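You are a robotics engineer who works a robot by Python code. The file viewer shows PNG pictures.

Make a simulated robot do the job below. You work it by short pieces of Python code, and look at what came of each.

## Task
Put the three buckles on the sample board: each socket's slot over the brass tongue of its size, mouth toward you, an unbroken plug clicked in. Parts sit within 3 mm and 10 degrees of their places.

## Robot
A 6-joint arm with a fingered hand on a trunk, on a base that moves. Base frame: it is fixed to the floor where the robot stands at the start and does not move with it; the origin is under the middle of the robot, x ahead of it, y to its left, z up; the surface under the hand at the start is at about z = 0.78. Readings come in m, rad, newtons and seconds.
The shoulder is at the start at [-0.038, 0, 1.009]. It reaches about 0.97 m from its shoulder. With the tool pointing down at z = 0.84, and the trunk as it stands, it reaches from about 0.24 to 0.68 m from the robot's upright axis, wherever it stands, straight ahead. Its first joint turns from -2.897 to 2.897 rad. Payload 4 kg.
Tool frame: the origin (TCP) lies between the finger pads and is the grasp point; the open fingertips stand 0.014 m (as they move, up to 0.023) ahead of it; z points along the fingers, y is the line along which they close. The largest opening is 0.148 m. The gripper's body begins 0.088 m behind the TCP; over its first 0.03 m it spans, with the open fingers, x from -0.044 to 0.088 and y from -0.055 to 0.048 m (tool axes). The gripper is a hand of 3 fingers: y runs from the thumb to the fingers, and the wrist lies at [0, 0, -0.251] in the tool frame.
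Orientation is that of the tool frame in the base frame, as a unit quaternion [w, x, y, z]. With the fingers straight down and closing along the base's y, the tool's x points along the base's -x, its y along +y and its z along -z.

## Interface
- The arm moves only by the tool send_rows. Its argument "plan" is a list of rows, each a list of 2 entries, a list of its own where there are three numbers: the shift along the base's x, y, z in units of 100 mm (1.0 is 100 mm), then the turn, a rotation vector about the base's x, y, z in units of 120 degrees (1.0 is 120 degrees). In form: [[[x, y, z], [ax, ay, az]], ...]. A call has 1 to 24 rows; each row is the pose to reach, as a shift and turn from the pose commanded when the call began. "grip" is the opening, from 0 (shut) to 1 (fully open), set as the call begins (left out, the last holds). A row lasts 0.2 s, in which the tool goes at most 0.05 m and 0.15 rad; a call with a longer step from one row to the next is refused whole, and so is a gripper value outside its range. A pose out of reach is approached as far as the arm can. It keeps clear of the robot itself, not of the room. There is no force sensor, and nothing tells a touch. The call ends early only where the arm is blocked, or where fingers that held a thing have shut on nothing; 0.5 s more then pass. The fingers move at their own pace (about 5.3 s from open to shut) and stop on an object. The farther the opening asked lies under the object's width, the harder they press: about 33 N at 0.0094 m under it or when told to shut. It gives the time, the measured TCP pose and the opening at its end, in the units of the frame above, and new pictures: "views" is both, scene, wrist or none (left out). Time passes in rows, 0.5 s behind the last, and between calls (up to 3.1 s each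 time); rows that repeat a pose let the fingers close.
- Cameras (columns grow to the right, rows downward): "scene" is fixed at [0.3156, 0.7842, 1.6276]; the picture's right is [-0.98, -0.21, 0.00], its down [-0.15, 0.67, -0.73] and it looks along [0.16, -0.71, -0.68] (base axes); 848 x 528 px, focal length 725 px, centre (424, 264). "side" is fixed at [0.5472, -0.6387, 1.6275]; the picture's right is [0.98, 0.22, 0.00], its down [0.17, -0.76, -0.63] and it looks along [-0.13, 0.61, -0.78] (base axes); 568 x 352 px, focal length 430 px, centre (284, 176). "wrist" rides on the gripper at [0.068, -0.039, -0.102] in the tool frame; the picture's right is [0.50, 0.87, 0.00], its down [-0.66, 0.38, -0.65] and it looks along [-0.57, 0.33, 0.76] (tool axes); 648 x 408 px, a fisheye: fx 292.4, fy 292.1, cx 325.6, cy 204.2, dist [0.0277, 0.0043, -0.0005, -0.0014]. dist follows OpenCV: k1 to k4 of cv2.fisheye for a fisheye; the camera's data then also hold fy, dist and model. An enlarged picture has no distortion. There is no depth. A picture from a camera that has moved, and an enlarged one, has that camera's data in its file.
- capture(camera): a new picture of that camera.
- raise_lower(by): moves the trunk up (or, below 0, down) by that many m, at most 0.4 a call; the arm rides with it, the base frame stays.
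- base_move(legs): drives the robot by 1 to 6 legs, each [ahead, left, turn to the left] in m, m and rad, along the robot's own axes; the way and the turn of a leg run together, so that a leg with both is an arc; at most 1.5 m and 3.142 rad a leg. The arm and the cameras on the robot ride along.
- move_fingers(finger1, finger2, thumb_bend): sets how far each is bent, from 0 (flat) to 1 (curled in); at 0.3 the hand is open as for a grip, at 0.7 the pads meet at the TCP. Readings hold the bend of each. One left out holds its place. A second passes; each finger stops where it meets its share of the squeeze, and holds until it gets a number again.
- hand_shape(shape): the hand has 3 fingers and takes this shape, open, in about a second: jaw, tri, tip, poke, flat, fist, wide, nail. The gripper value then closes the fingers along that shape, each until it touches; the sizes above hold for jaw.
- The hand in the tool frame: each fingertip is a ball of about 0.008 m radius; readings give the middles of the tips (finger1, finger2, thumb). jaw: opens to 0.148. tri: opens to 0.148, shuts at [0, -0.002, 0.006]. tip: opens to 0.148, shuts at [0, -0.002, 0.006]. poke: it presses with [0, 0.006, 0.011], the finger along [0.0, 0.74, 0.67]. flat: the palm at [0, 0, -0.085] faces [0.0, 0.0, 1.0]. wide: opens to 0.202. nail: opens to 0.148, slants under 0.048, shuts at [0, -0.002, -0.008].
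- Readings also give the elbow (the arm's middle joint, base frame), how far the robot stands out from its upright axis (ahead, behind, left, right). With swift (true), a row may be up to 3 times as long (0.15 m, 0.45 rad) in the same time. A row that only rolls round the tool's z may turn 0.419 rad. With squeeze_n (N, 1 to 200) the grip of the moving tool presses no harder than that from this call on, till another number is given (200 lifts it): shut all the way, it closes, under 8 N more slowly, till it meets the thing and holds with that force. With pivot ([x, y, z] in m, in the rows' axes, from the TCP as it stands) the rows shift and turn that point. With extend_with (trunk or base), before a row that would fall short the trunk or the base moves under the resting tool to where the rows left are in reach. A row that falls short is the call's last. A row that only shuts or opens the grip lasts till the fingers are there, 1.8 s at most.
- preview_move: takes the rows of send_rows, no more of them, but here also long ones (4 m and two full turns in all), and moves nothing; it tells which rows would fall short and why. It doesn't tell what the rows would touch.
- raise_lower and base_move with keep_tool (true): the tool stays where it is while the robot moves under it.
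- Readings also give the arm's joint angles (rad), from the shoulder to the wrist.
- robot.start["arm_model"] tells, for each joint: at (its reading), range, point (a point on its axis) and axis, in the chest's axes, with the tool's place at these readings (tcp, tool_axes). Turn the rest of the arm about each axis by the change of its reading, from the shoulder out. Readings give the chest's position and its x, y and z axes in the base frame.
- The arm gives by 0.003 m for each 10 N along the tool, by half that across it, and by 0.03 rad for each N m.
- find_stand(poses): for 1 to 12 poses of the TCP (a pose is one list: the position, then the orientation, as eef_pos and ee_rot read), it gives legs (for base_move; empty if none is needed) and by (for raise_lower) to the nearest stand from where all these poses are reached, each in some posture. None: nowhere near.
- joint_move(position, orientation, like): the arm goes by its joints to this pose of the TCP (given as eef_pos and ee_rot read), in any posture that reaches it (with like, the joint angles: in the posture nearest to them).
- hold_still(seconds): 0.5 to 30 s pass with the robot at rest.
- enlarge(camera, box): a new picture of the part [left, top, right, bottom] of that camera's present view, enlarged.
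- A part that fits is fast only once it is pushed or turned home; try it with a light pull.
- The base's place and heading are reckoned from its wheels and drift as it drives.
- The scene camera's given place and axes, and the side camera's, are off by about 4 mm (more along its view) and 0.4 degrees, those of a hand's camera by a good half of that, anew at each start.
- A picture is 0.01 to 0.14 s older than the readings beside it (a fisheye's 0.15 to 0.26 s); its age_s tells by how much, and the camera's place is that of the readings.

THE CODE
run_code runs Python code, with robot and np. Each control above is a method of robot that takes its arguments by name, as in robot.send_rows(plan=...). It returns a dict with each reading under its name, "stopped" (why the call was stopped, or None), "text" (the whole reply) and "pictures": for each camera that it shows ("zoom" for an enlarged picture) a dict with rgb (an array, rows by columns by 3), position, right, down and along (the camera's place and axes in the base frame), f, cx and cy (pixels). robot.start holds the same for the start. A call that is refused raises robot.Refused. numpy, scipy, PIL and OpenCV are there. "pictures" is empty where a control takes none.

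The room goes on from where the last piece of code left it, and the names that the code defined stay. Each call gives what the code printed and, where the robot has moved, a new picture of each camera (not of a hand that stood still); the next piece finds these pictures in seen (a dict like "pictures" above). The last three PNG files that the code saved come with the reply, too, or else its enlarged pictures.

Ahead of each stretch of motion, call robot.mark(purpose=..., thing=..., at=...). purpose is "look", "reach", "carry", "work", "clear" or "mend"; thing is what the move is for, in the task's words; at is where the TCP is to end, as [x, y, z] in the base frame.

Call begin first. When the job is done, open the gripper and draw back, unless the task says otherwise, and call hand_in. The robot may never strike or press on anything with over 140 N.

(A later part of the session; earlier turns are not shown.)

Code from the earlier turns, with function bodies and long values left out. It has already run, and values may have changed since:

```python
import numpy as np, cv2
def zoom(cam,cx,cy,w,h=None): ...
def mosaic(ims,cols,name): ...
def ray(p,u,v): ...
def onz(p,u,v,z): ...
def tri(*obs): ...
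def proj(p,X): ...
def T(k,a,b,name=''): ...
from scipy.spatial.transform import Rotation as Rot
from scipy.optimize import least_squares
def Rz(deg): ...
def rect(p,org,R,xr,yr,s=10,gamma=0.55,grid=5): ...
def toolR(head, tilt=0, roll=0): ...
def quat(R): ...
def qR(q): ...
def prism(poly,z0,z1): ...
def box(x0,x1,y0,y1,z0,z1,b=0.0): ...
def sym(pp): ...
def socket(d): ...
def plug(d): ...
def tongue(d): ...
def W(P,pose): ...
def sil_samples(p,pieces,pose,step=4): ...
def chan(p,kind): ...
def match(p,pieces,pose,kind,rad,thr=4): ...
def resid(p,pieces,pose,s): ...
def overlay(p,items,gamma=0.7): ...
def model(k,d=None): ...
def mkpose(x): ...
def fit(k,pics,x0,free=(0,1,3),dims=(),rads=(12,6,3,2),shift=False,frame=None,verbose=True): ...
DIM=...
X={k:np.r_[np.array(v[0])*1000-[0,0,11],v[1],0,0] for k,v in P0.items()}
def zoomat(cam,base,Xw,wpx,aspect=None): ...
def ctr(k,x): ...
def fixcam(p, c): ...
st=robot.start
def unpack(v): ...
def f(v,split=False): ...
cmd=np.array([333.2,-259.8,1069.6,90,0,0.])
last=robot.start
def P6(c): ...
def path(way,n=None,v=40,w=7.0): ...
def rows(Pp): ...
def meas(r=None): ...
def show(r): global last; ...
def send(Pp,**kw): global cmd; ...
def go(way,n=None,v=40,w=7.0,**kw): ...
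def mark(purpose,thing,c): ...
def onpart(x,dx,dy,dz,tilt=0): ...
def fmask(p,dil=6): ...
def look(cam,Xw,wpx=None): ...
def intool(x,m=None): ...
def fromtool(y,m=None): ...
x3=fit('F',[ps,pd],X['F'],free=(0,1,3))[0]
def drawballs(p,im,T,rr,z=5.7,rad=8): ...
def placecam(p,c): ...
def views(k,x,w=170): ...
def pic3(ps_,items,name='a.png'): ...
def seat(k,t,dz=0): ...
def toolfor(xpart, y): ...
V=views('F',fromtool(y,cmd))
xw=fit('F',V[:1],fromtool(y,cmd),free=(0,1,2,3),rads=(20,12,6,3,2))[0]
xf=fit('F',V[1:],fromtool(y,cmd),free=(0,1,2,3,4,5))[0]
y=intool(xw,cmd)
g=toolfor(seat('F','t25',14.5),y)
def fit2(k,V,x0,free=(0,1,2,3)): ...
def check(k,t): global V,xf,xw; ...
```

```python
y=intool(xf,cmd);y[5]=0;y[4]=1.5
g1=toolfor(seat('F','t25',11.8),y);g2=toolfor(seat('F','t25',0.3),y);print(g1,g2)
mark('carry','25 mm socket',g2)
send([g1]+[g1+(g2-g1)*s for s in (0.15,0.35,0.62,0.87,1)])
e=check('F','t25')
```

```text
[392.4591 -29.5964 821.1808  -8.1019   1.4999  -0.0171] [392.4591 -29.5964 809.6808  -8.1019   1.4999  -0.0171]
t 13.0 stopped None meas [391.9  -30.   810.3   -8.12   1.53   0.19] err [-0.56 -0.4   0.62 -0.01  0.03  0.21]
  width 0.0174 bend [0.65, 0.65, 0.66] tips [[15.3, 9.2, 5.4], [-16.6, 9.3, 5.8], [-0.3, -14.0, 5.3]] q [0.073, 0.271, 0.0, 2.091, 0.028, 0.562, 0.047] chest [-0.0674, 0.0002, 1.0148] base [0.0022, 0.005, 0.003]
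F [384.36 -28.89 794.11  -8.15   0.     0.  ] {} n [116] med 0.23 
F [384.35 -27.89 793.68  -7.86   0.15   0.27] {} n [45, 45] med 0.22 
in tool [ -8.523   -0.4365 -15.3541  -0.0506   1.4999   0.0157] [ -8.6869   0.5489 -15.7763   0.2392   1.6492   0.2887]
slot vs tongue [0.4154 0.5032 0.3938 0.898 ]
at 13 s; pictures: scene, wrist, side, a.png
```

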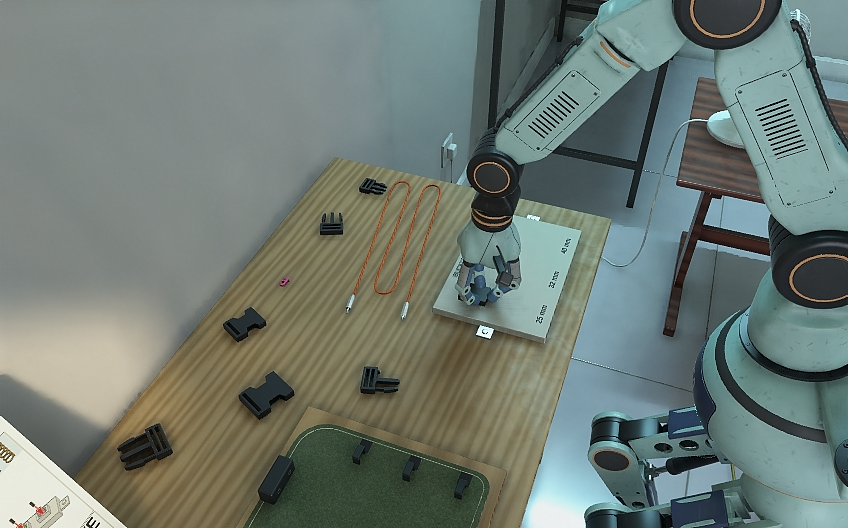

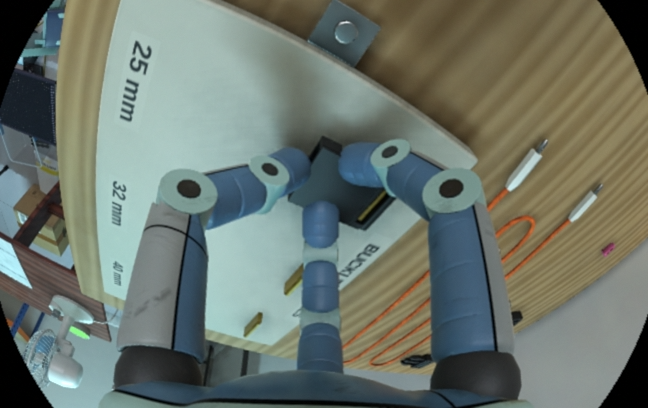

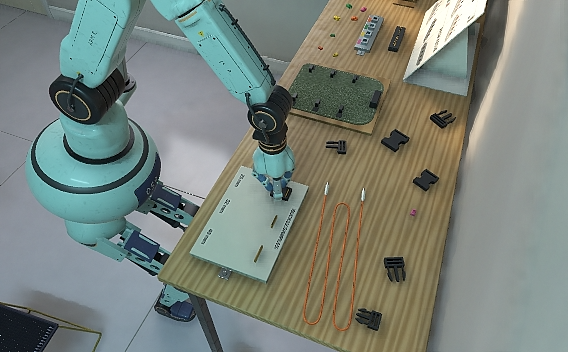

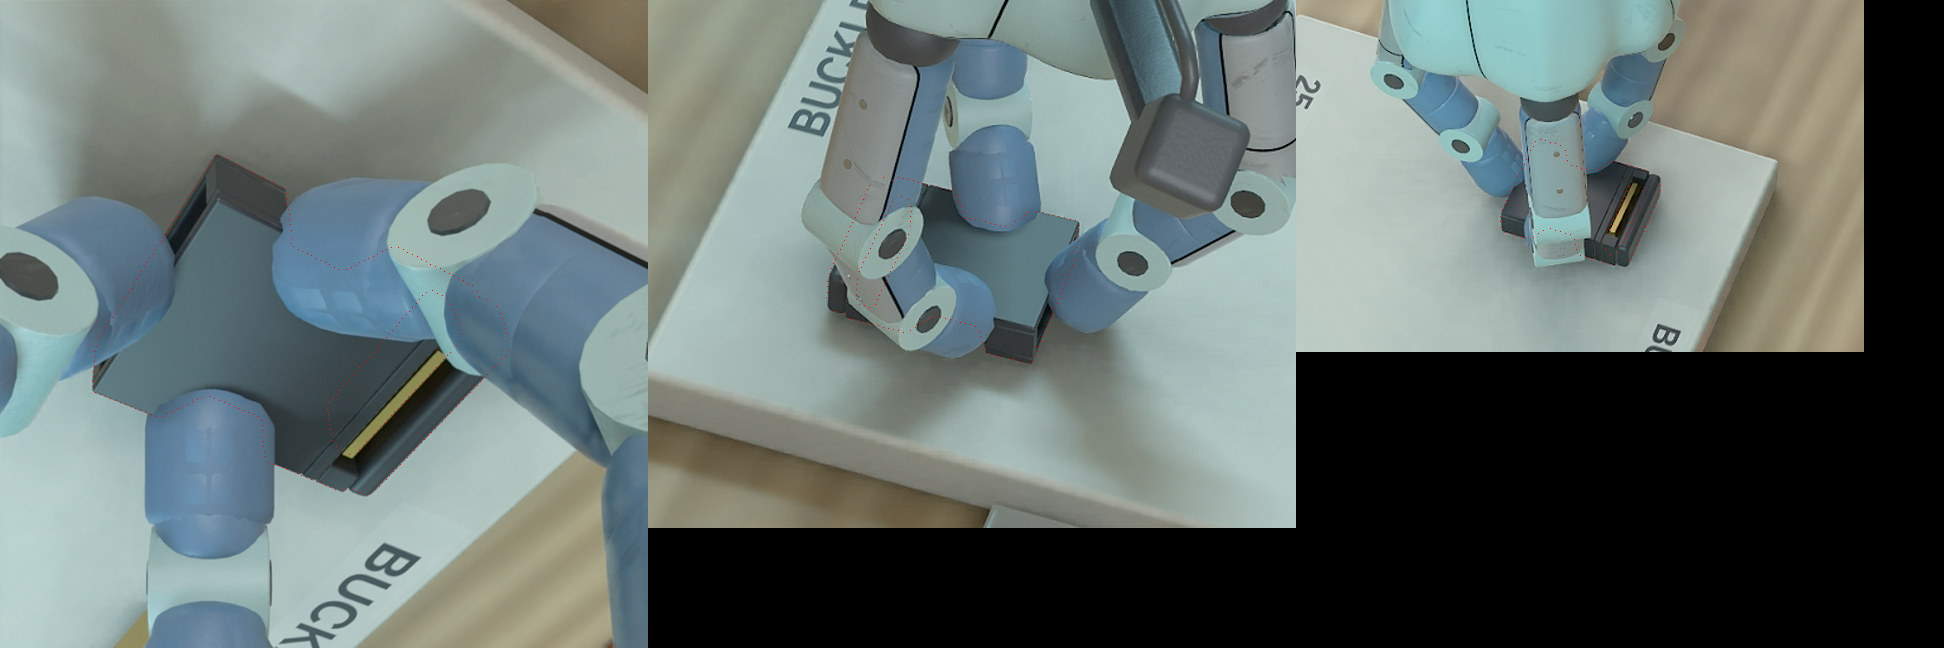

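```python
g=cmd+np.array([8,5,75,6,-1.5,0])
mark('clear','25 mm socket',g)
send(np.vstack([[cmd]*4,path([cmd+[0,0,35,0,0,0],g],6)]),grip=0.285)
V=views('F',seat('F','t25'));X['F']=fit2('F',V[1:],seat('F','t25'),(0,1,2,3,4,5));print(seat('F','t25'))
am=robot.start['arm_model'];AX=np.array(am['axis']);PT=np.array(am['point']);AT=np.array(am['at']);RG=np.array(am['range'])
CR=np.array(st['chest axes']).T;CP=np.array(st['chest position'])
def fk(q,sh=(0,0,0)):
    R=np.eye(3);t=np.zeros(3)
    for i in range(7):
        if i==2: continue
        Ri=Rot.from_rotvec(AX[i]/np.linalg.norm(AX[i])*(q[i]-AT[i])).as_matrix()
        t=t+R@(PT[i]-Ri@PT[i]);R=R@Ri
    return CP+sh+CR@(R@np.array(am['tcp'])+t),CR@R@np.array(am['tool_axes']).T
print(fk(last['joint angles']),last['eef_pos'])
def ik(c,sh,q0=None):
    p,R=P6(c);b=np.degrees(np.arctan2(p[1]-sh[1],p[0]+.038-sh[0]))
    q0=q0 if q0 is not None else [-np.radians(b),.6,0,1.4,0,.9,np.radians((b-c[3]+180)%360-180)]
    def f(q):
        a,A_=fk(q,sh);return np.r_[a-p,0.3*Rot.from_matrix(A_@R.T).as_rotvec(),q[2]]
    r=least_squares(f,q0);return r.x,np.linalg.norm(r.fun)*1000
tg={'C':onpart(X['C'],9,0,16),'D':onpart(X['D'],10,0,16),'A':onpart(X['A'],-20,0,16),'Aup':onpart(X['A'],-20,0,50),'B':onpart(X['B'],-22,0,16),'G':onpart(X['G'],-24,0,16),'Gup':onpart(X['G'],-24,0,50),
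'p25':onpart(seat('F','t25'),-52,0,16),'p32':onpart(seat('C','t32'),-60,0,16),'p40':onpart(seat('D','t40'),-69,0,16)}
for sh in [(0.15,0.125,0),(0.15,0.125,-0.05)]:
    print(sh)
    for k,c in tg.items():
        q,e=ik(c,np.array(sh));print(' ',k,np.round(q,2),round(e,1),'OUT' if ((q<RG[:,0]-1e-3)|(q>RG[:,1]+1e-3)).any() else '')
```

```text
t 16.1 stopped None meas [399.3  -25.9  884.6   -2.27   0.08   0.24] err [-1.16 -1.3  -0.08 -0.17  0.08  0.26]
  width 0.0443 bend [0.59, 0.59, 0.58] tips [[24.9, 14.5, 6.7], [-25.1, 13.0, 6.0], [0.2, -28.4, 5.2]] q [0.065, 0.154, 0.0, 1.991, 0.023, 0.801, -0.038] chest [-0.0674, 0.0003, 1.0148] base [0.0022, 0.005, 0.003]
F [384.48 -27.54 793.39  -8.27  -0.02  -0.25] {} n [138, 99] med 0.28 
[383.9475 -27.727  793.1879  -8.7536   0.       0.    ]
(array([ 0.4001, -0.0251,  0.8846]), array([[ 0.0417,  0.9991,  0.0021],
       [ 0.9991, -0.0417,  0.0039],
       [ 0.004 ,  0.0019, -1.    ]])) [0.3993, -0.0259, 0.8846]
(0.15, 0.125, 0)
  C [ 0.07  0.73 -0.    1.24  0.02  0.99 -1.04] 0.0 
  D [-0.14  0.54 -0.    1.63 -0.04  0.79 -0.82] 0.0 
  A [ 0.66  0.99 -0.    0.78  0.13  1.22  2.6 ] 0.0 
  Aup [0.67 0.95 0.   0.75 0.12 1.28 2.61] 0.0 
  B [0.45 0.75 0.   1.23 0.1  0.99 0.81] 0.0 
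  G [-0.28  0.92  0.    0.85 -0.06  1.18 -0.49] 0.0 
  Gup [-0.28  0.88  0.    0.83 -0.06  1.24 -0.49] 0.0 
  p25 [ 0.61  0.03  0.    2.6   0.31  0.38 -0.74] 0.0 OUT
  p32 [ 0.9   0.12 -0.    2.5   0.37  0.43 -1.08] 0.0 
  p40 [ 1.13  0.25 -0.    2.34  0.37  0.5  -1.29] 0.0 
(0.15, 0.125, -0.05)
  C [ 0.07  0.66 -0.    1.21  0.02  1.08 -1.04] 0.0 
  D [-0.14  0.46 -0.    1.6  -0.04  0.89 -0.83] 0.0 
  A [0.67 0.94 0.   0.73 0.12 1.32 2.61] 0.0 
  Aup [ 0.68  0.92 -0.    0.68  0.12  1.39  2.61] 0.0 
  B [ 0.46  0.68 -0.    1.2   0.1   1.08  0.81] 0.0 
  G [-0.29  0.87  0.    0.81 -0.06  1.27 -0.49] 0.0 
  Gup [-0.29  0.84  0.    0.76 -0.06  1.35 -0.49] 0.0 
  p25 [ 0.63 -0.13  0.    2.55  0.21  0.57 -0.65] 0.0 
  p32 [ 0.93 -0.02 -0.    2.46  0.28  0.6  -0.99] 0.0 
  p40 [ 1.15  0.13  0.    2.3   0.29  0.65 -1.23] 0.0
at 16 s; pictures: scene, wrist, side, 107_zoom.png, 108_zoom.png, 109_zoom.png
```

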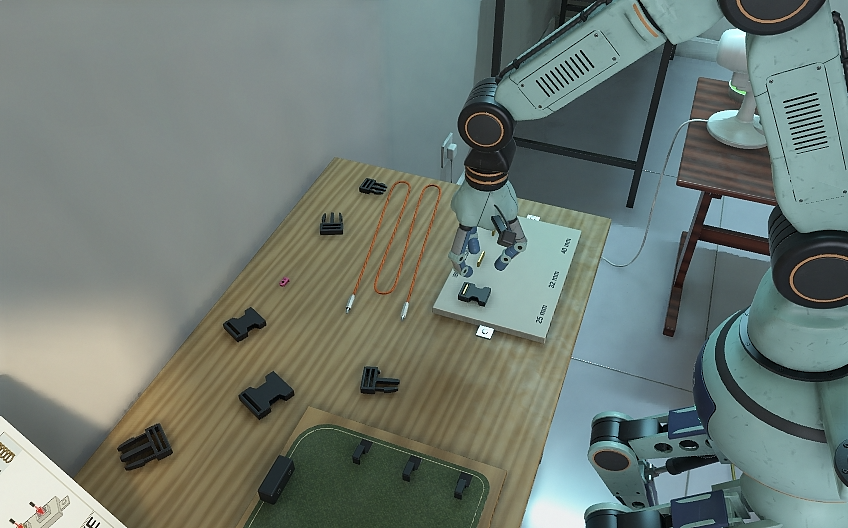

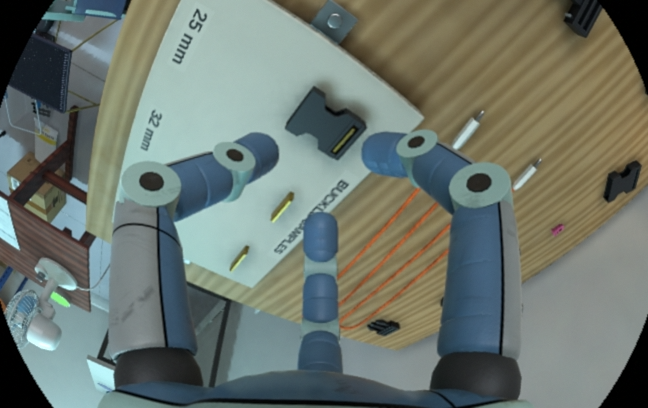

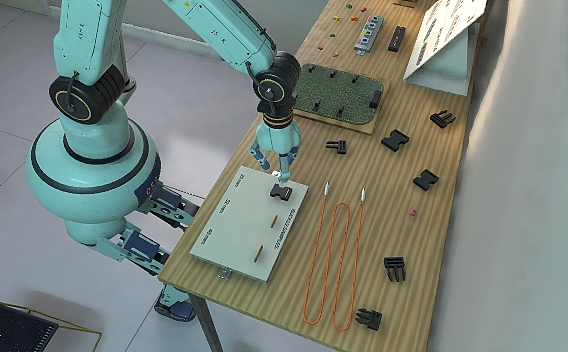

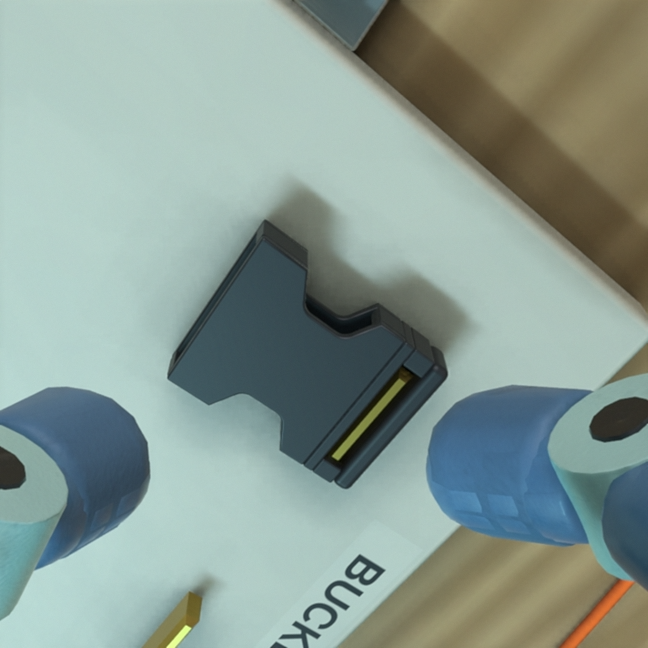

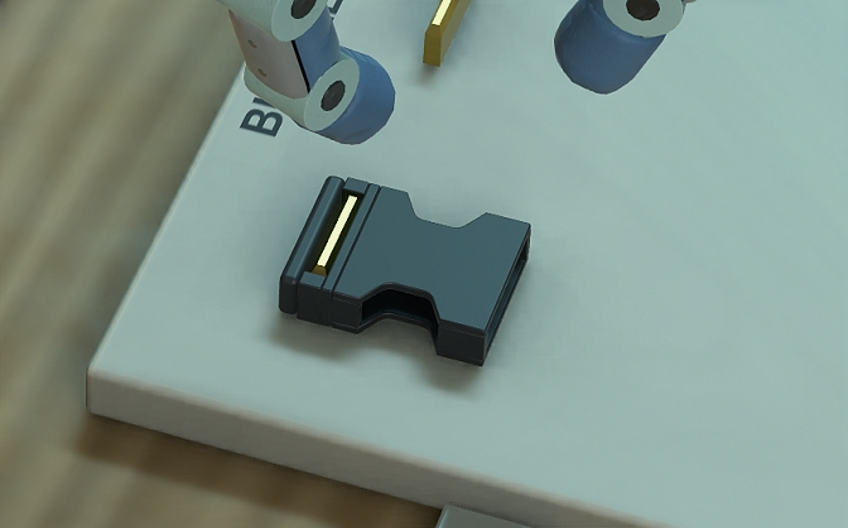

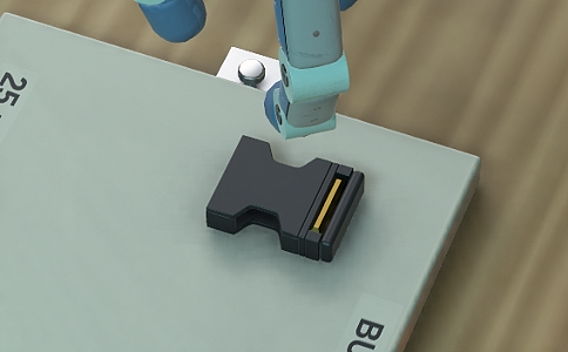

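```python
mark('reach','32 mm socket',onpart(X['C'],9,0,16))
b0=np.array(last['robot x, y, heading']);cmd_before=cmd.copy()
r=robot.base_move(legs=[[0.13,0.125,0.0]]);print(r['text']);show(r)
print(robot.preview_move(plan=[[[0,0,0],[0,0,0]]])['text'])
```

```text
t: 17.9
eef_pos: [0.5319, 0.0981, 0.884]
ee_rot: [0.0, 0.719, 0.695, 0.0]
width: 0.0443
shape: jaw
bend: [0.59, 0.59, 0.58]
fingertips: [[0.0249, 0.0145, 0.0067], [-0.0251, 0.013, 0.006], [0.0002, -0.0284, 0.0052]]
joint angles: [0.065, 0.157, 0.0, 1.99, 0.019, 0.801, -0.044]
elbow: [0.2596, 0.1195, 1.3482]
trunk travel left (down, up): [-0.159, 0.158]
robot x, y, heading: [0.1352, 0.1236, -0.001]
stands out: [0.449, 0.315, 0.334, 0.26]
chest position: [0.0659, 0.1238, 1.0143]
chest axes: [[0.9813, -0.0012, -0.1925], [0.0013, 1.0, 0.0004], [0.1925, -0.0006, 0.9813]]
t 17.9 stopped None meas [531.9   98.1  884.    -1.94  -0.     0.  ] err [131.44 122.7   -0.68   0.16   0.     0.02]
  width 0.0443 bend [0.59, 0.59, 0.58] tips [[24.9, 14.5, 6.7], [-25.1, 13.0, 6.0], [0.2, -28.4, 5.2]] q [0.065, 0.157, 0.0, 1.99, 0.019, 0.801, -0.044] chest [0.0659, 0.1238, 1.0143] base [0.1352, 0.1236, -0.001]
every row is in reach
fingertips at the last pose, as now bent (base frame): [[0.549, 0.123, 0.878], [0.546, 0.073, 0.878], [0.504, 0.099, 0.879]]
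at 18 s; pictures: scene, wrist, side
```

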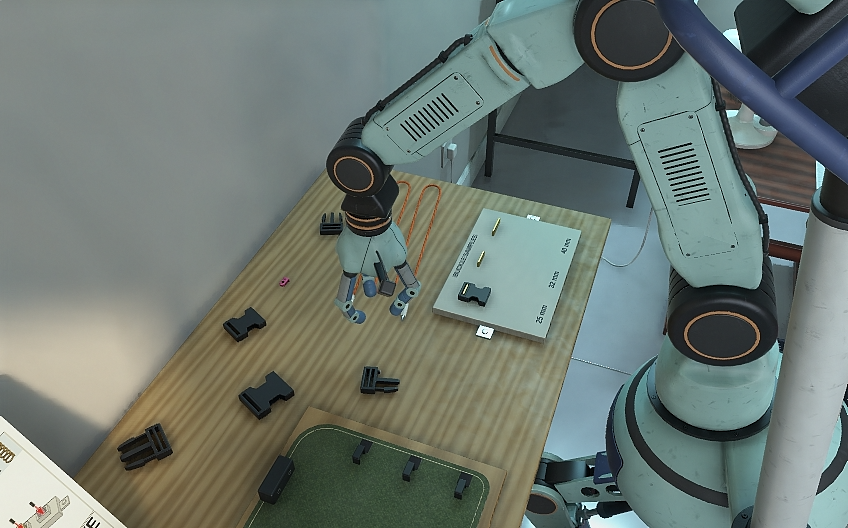

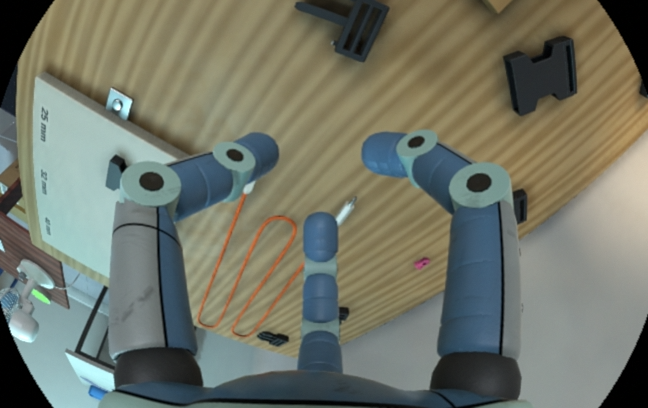

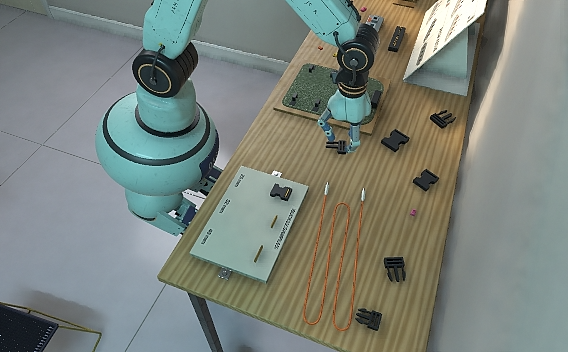

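```python
def locate(ks,c0,ws=None,free=(0,1,2,3,4,5),name='a.png'):
    ps_=[look('wrist',ctr(k,X[k]),(ws or {}).get(k,90)) for k in ks];M=[]
    for k,p in zip(ks,ps_):
        q=placecam(p,c0);x=fit(k,[q],X[k],rads=(30,20,12,6),verbose=False)[0]
        x=fit(k,[q],x,free=(0,1,2,3),rads=(6,3,2),verbose=False)[0]
        M.append(match(q,model(k),mkpose(x),'t' if k[0]=='t' else 'p',3))
    free=list(free);mods=[model(k) for k in ks]
    def f(v):
        c=np.array(c0,float);c[free]+=v
        return np.concatenate([resid(placecam(p,c),md,mkpose(X[k]),m) for k,p,m,md in zip(ks,ps_,M,mods)]+[(c-c0)[4:]*4])
    r=least_squares(f,np.zeros(len(free)),loss='soft_l1',f_scale=1);r=least_squares(f,r.x,loss='cauchy',f_scale=.7)
    c=np.array(c0,float);c[free]+=r.x
    print('hand',np.round(c,2),'minus guess',np.round(c-c0,2),'n',[len(m) for m in M],'med',np.median(abs(r.fun)).round(2))
    mosaic([overlay(placecam(p,c),[(model(k),mkpose(X[k]))]) for k,p in zip(ks,ps_)],3,name)
    return c
cmd=meas()
c=locate(['D','A'],cmd,{'D':110,'A':60})
```

```text
hand [535.89 100.01 882.53  -2.01  -0.37  -0.04] minus guess [ 3.99  1.91 -1.47 -0.06 -0.37 -0.04] n [240, 151] med 0.28
at 18 s; pictures: a.png
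```

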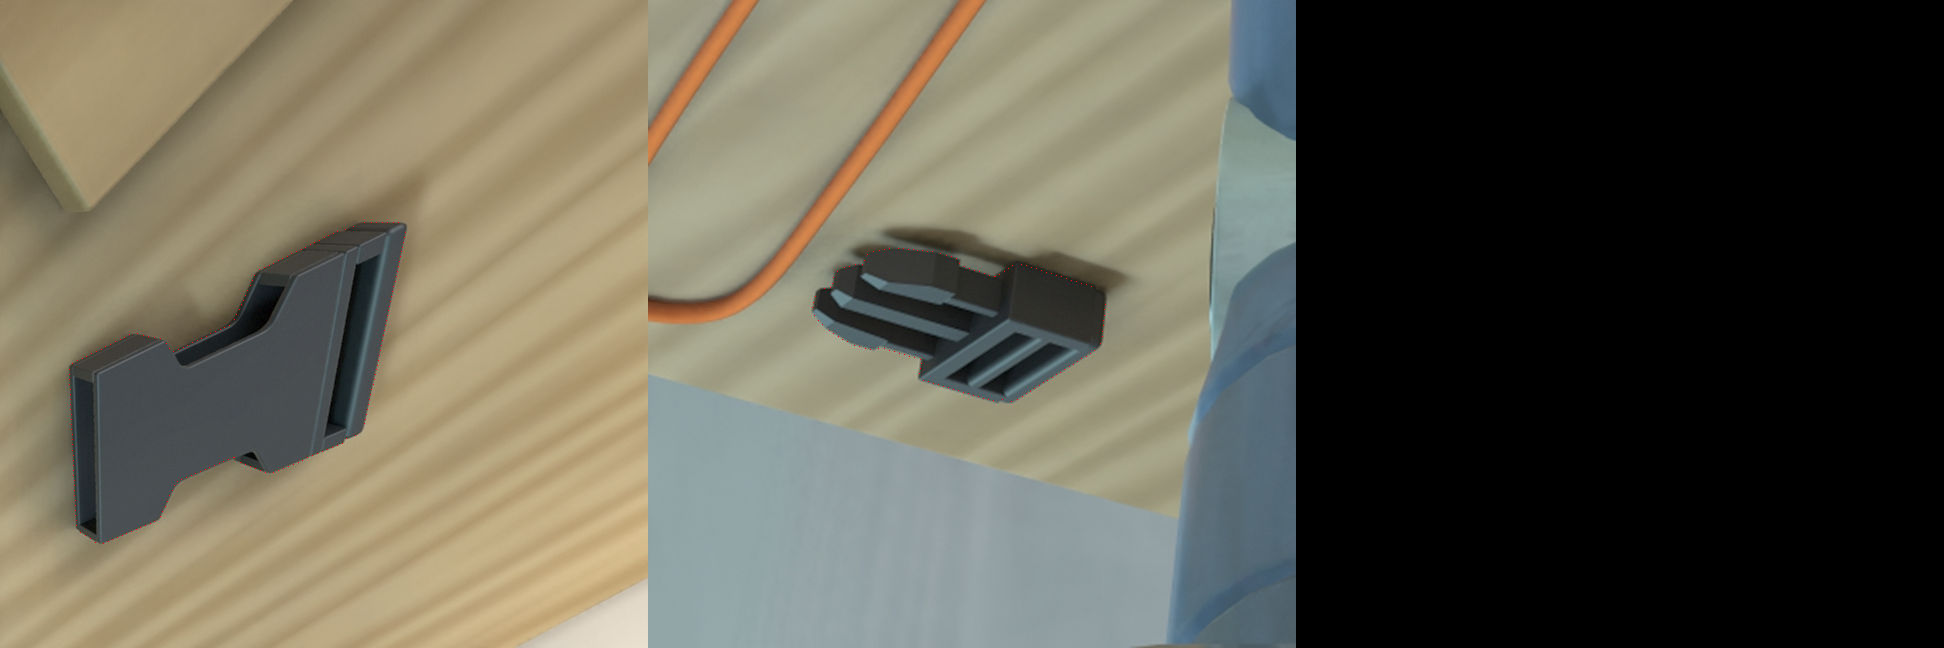

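```python
cmd=np.array([535.3,100,884,-2.0,0,0])
g=onpart(X['C'],9.5,0,16+22)
way=[g+[-30,0,45,-3,0,0],g]
print(robot.preview_move(plan=rows(path(way)))['text'])
go(way)
c=locate(['C'],cmd,{'C':140},free=(0,1,2,3))
```

```text
every row is in reach
fingertips at the last pose, as now bent (base frame): [[0.726, 0.107, 0.811], [0.767, 0.077, 0.811], [0.722, 0.056, 0.812]]
t 20.7 stopped None meas [739.2   80.5  817.6   55.2   -0.18  -0.18] err [-1.68 -1.49  0.13  0.01 -0.18 -0.18]
  width 0.0443 bend [0.59, 0.59, 0.58] tips [[24.9, 14.5, 6.7], [-25.1, 13.0, 6.0], [0.2, -28.4, 5.2]] q [0.068, 0.742, 0.0, 1.138, 0.01, 1.07, -1.037] chest [0.0662, 0.1242, 1.0153] base [0.1356, 0.124, -0.001]
hand [739.01  81.47 816.31  55.22   0.     0.  ] minus guess [-1.88 -0.52 -1.16  0.04  0.    0.  ] n [301] med 0.28
at 21 s; pictures: scene, wrist, side, a.png
```

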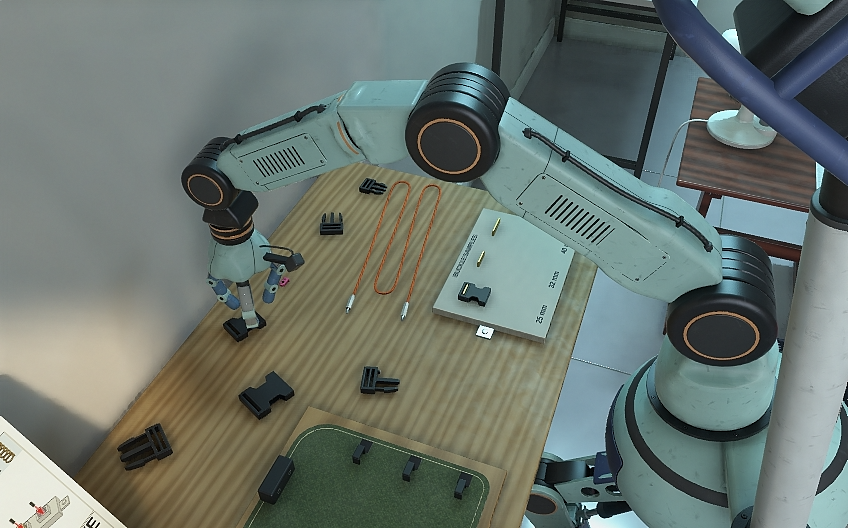

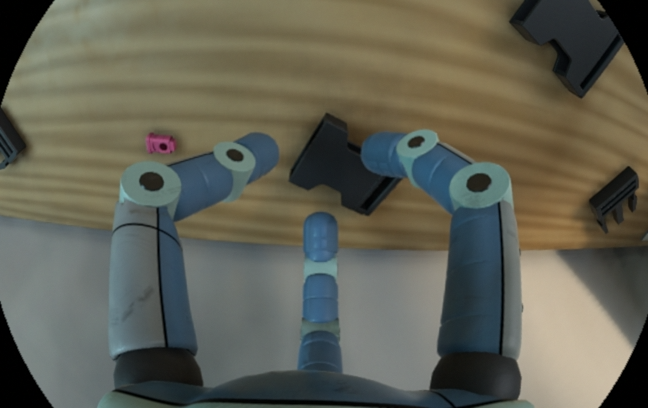

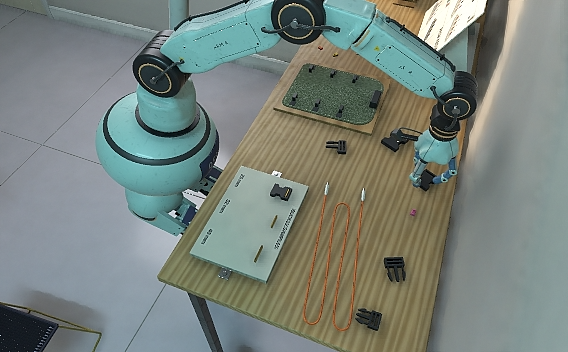

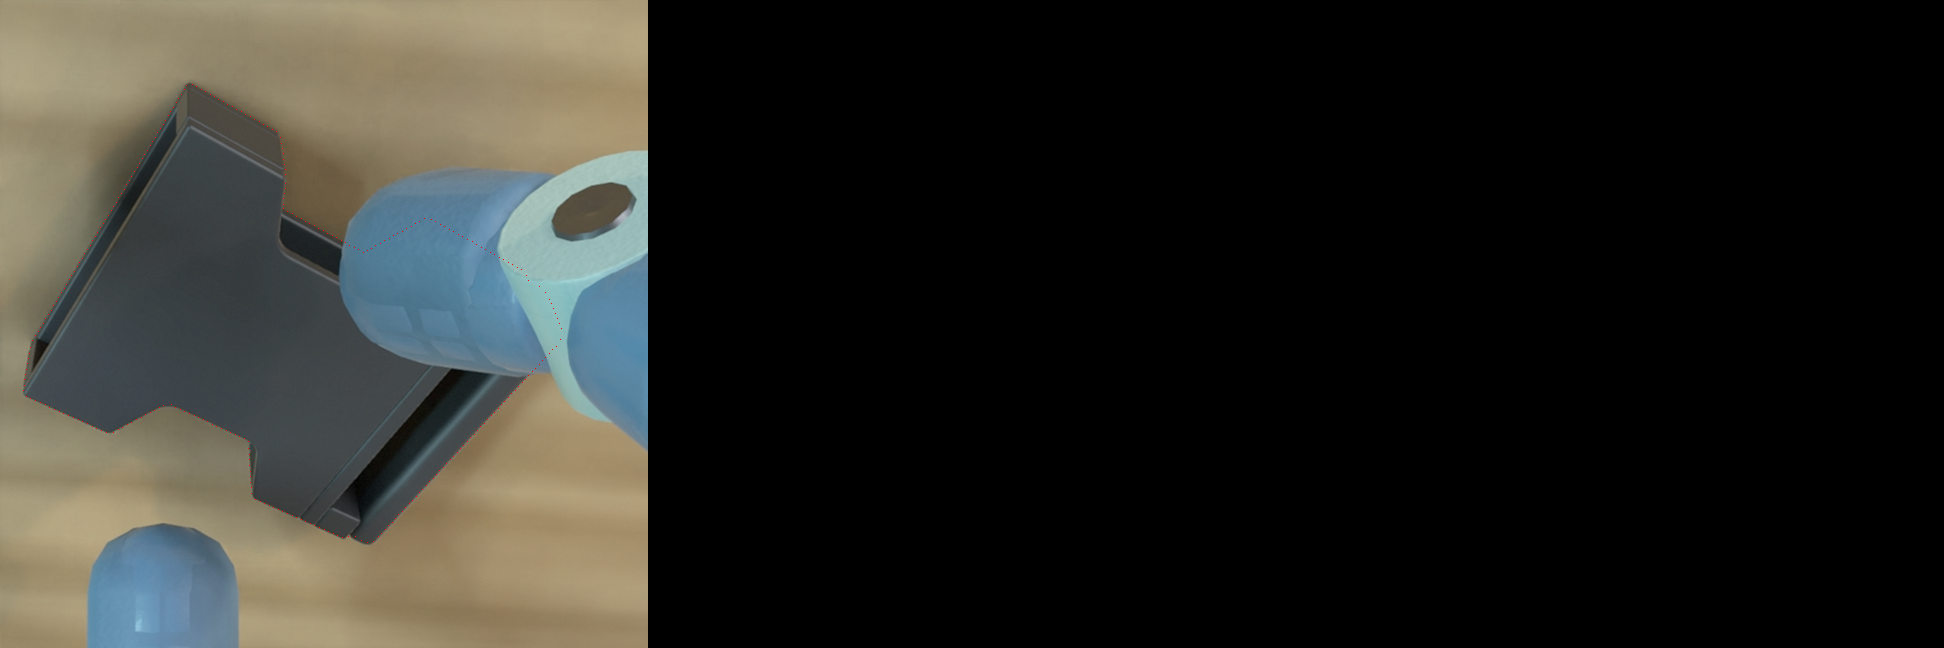

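```python
cmd=c.copy()
g=onpart(X['C'],9.8,0,16.0)
mark('reach','32 mm socket',g)
go([g],4)
c=locate(['C'],cmd,{'C':180},free=(0,1,2,3))
if abs(c-g)[:3].max()<1.3:
    send([cmd]*6,grip=0,squeeze_n=14)
    V=views('C',X['C'],190)
    xw=fit2('C',V[:1],X['C']);xf=fit2('C',V[1:],X['C'],(0,1,2,3,4,5));y=intool(xw,cmd);print(y)
    pic3(V,[[(model('C'),mkpose(xw))],[(model('C'),mkpose(xf))]])
```

```text
t 21.9 stopped None meas [741.8   81.7  796.5   55.09  -0.18  -0.18] err [ 0.74 -0.54  1.03 -0.09 -0.18 -0.18]
  width 0.0443 bend [0.59, 0.59, 0.58] tips [[24.9, 14.5, 6.7], [-25.1, 13.0, 6.0], [0.2, -28.4, 5.2]] q [0.066, 0.775, 0.0, 1.138, 0.01, 1.035, -1.033] chest [0.0664, 0.1241, 1.0153] base [0.1356, 0.124, -0.001]
hand [741.87  82.18 795.9   55.34   0.     0.  ] minus guess [ 0.82 -0.05  0.43  0.16  0.    0.  ] n [220] med 0.26
t 24.4 stopped None meas [741.6   81.6  796.6   55.09  -0.18  -0.18] err [ 0.54 -0.64  1.13 -0.09 -0.18 -0.18]
  width 0.0217 bend [0.64, 0.64, 0.66] tips [[17.4, 9.9, 4.6], [-17.8, 9.6, 5.5], [-0.1, -13.6, 5.0]] q [0.066, 0.773, 0.0, 1.138, 0.01, 1.035, -1.033] chest [0.0663, 0.1241, 1.0153] base [0.1356, 0.124, -0.001]
C [739.09  74.65 777.66  51.36   0.     0.  ] {} n [58] med 0.85 
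C [735.96  74.96 784.76  55.06   0.8    0.05] {} n [95, 45] med 0.24 
[ -7.3547  -2.7199 -17.8157  -3.8226   0.       0.    ]
at 24 s; pictures: scene, wrist, side, a.png
```

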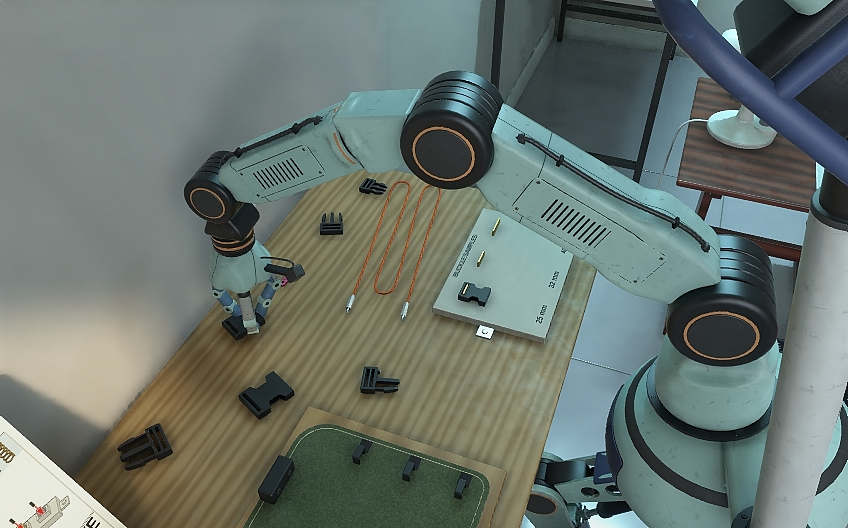

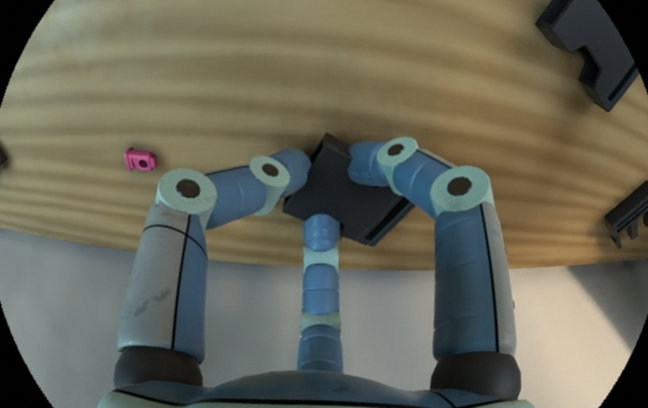

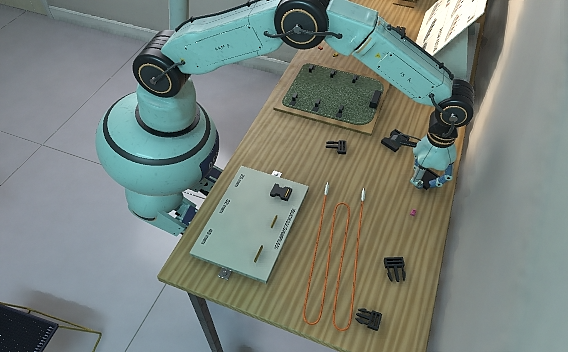

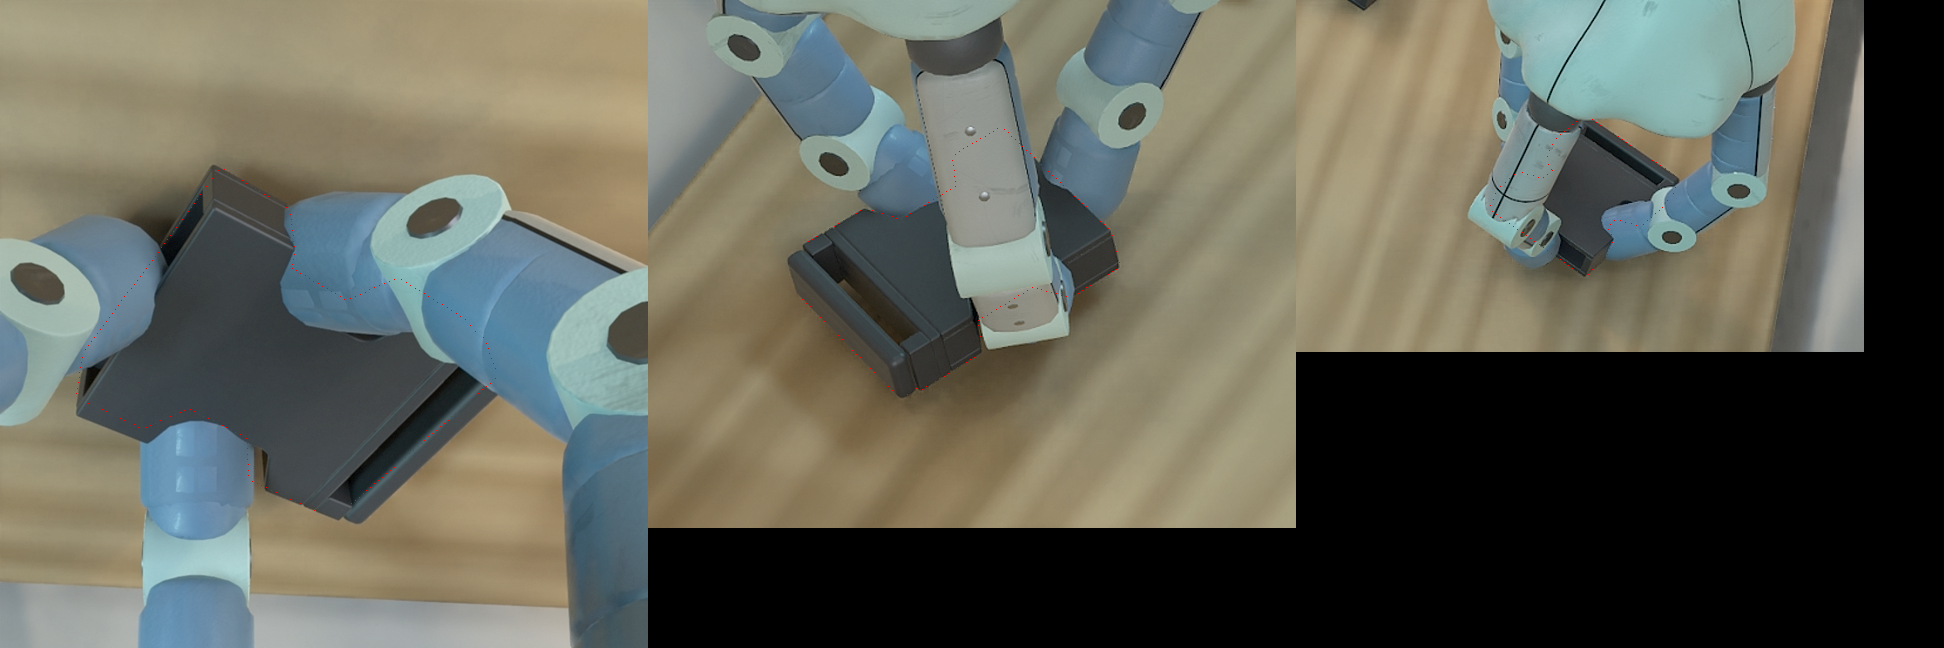

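```python
xw=fit2('C',V[:1],xf-[0.8,0,0.4,0,0,0]);y=intool(xw,cmd);print(y)
g=toolfor(seat('C','t32',14.5),y)
mark('carry','32 mm socket',toolfor(seat('C','t32',5),y))
way=[cmd+[0,0,50,0,0,0],[580,-20,875,20,0,0],g+[10,5,35,1,0,0],g]
print(robot.preview_move(plan=rows(path(way)))['text'])
go(way)
e=check('C','t32')
```

```text
C [735.63  74.89 784.97  54.88   0.8    0.05] {} n [137] med 0.23 
[ -9.1313   0.2531 -10.5069  -0.2964   0.8033   0.0493]
every row is in reach
fingertips at the last pose, as now bent (base frame): [[0.384, -0.096, 0.814], [0.379, -0.13, 0.814], [0.359, -0.11, 0.814]]
t 27.9 stopped None meas [ 372.8  -109.5   819.2    -8.44    0.82   -0.1 ] err [ 0.44  0.85  0.88  0.06  0.02 -0.05]
  width 0.0216 bend [0.64, 0.65, 0.66] tips [[17.4, 9.9, 4.6], [-15.9, 9.7, 5.0], [-0.1, -13.6, 5.0]] q [0.74, 0.18, 0.0, 2.299, 0.279, 0.522, -0.824] chest [0.0662, 0.1242, 1.0153] base [0.1356, 0.124, -0.001]
C [ 363.26 -108.63  807.92   -8.07    0.      0.  ] {} n [157] med 0.36 
C [ 363.89 -109.04  807.96   -7.87   -0.33   -0.22] {} n [60, 55] med 0.12 
in tool [ -9.398    0.3696 -10.2739   0.4263   0.8027   0.0594] [ -8.7135   0.0516 -10.2418   0.6288   0.4742  -0.1551]
slot vs tongue [ 0.4084  0.5487 15.037   0.9222]
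at 28 s; pictures: scene, wrist, side, a.png
```

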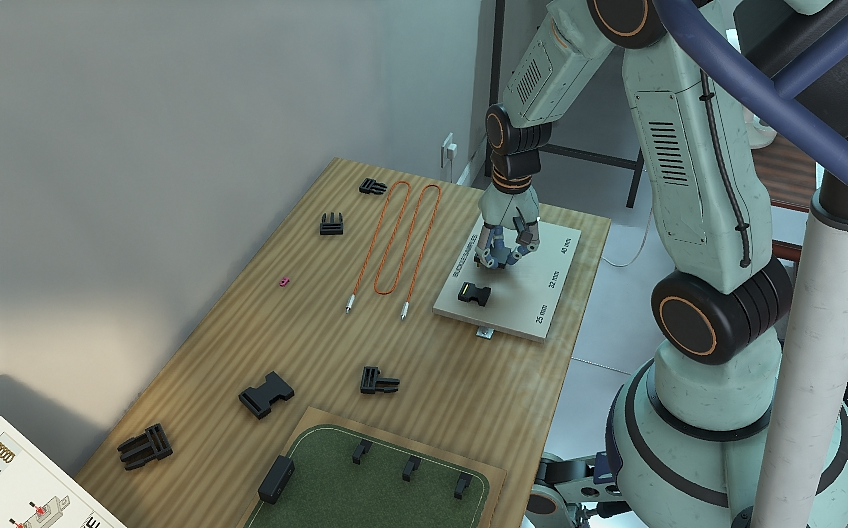

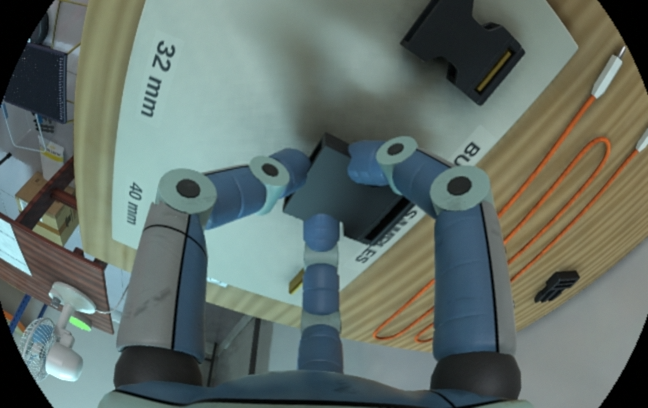

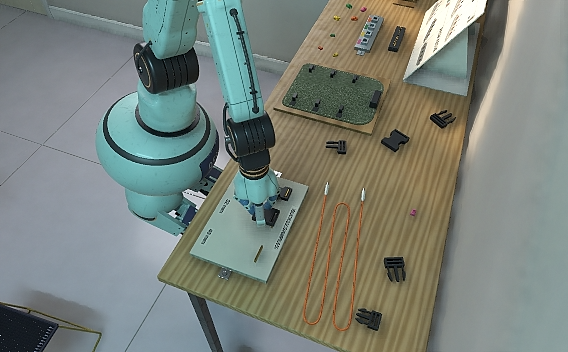

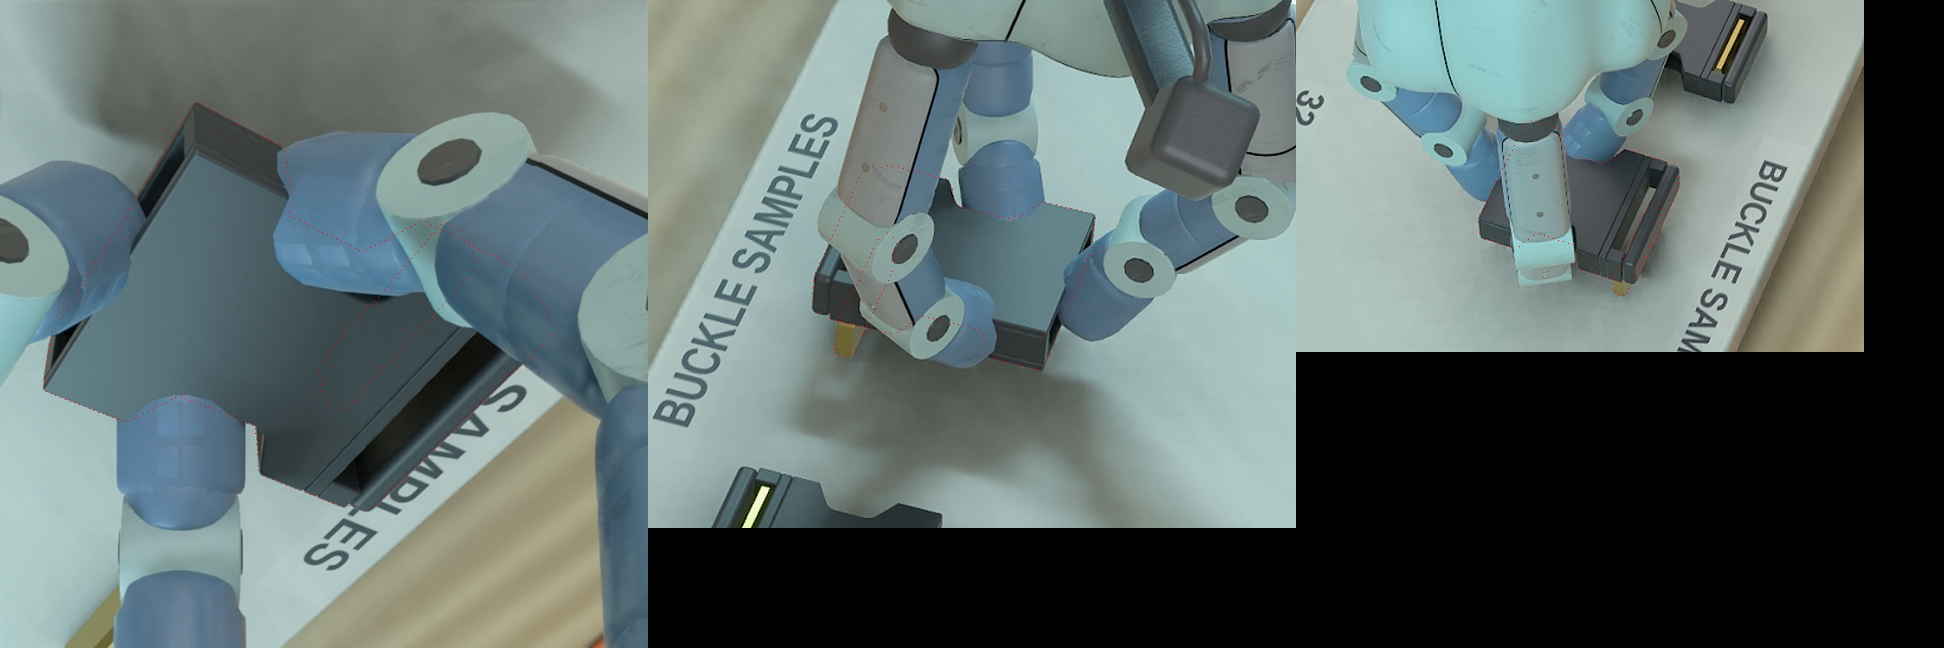

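```python
y=intool(xf,cmd);y[5]=0
g1=toolfor(seat('C','t32',12.2),y);g2=g1.copy();g2[2]=809.0;print(g1,g2)
mark('carry','32 mm socket',g2)
send([g1]+[g1+(g2-g1)*s for s in (0.25,0.55,0.85,1)])
e=check('C','t32')
```

```text
[ 372.0154 -110.247   815.7015   -9.4186    0.4742    0.0052] [ 372.0154 -110.247   809.       -9.4186    0.4742    0.0052]
t 29.0 stopped None meas [ 373.4  -110.    809.5    -9.49    0.24    0.1 ] err [ 1.38  0.25  0.5  -0.08 -0.24  0.1 ]
  width 0.0216 bend [0.64, 0.65, 0.66] tips [[17.2, 9.0, 4.8], [-15.9, 9.7, 5.0], [-0.1, -13.6, 5.0]] q [0.733, 0.209, 0.0, 2.295, 0.279, 0.506, -0.805] chest [0.0663, 0.1241, 1.0153] base [0.1356, 0.124, -0.001]
C [ 363.01 -108.5   798.43   -8.68    0.      0.  ] {} n [163] med 0.23 
C [ 363.63 -108.76  798.33   -8.66    0.26    0.03] {} n [58, 56] med 0.24 
in tool [ -9.261    0.2482 -10.4934   0.7416   0.4742   0.0009] [ -8.6071   0.0963 -10.5955   0.7591   0.7309   0.0284]
slot vs tongue [0.1092 0.1494 4.9378 0.1306]
at 29 s; pictures: scene, wrist, side, a.png
```

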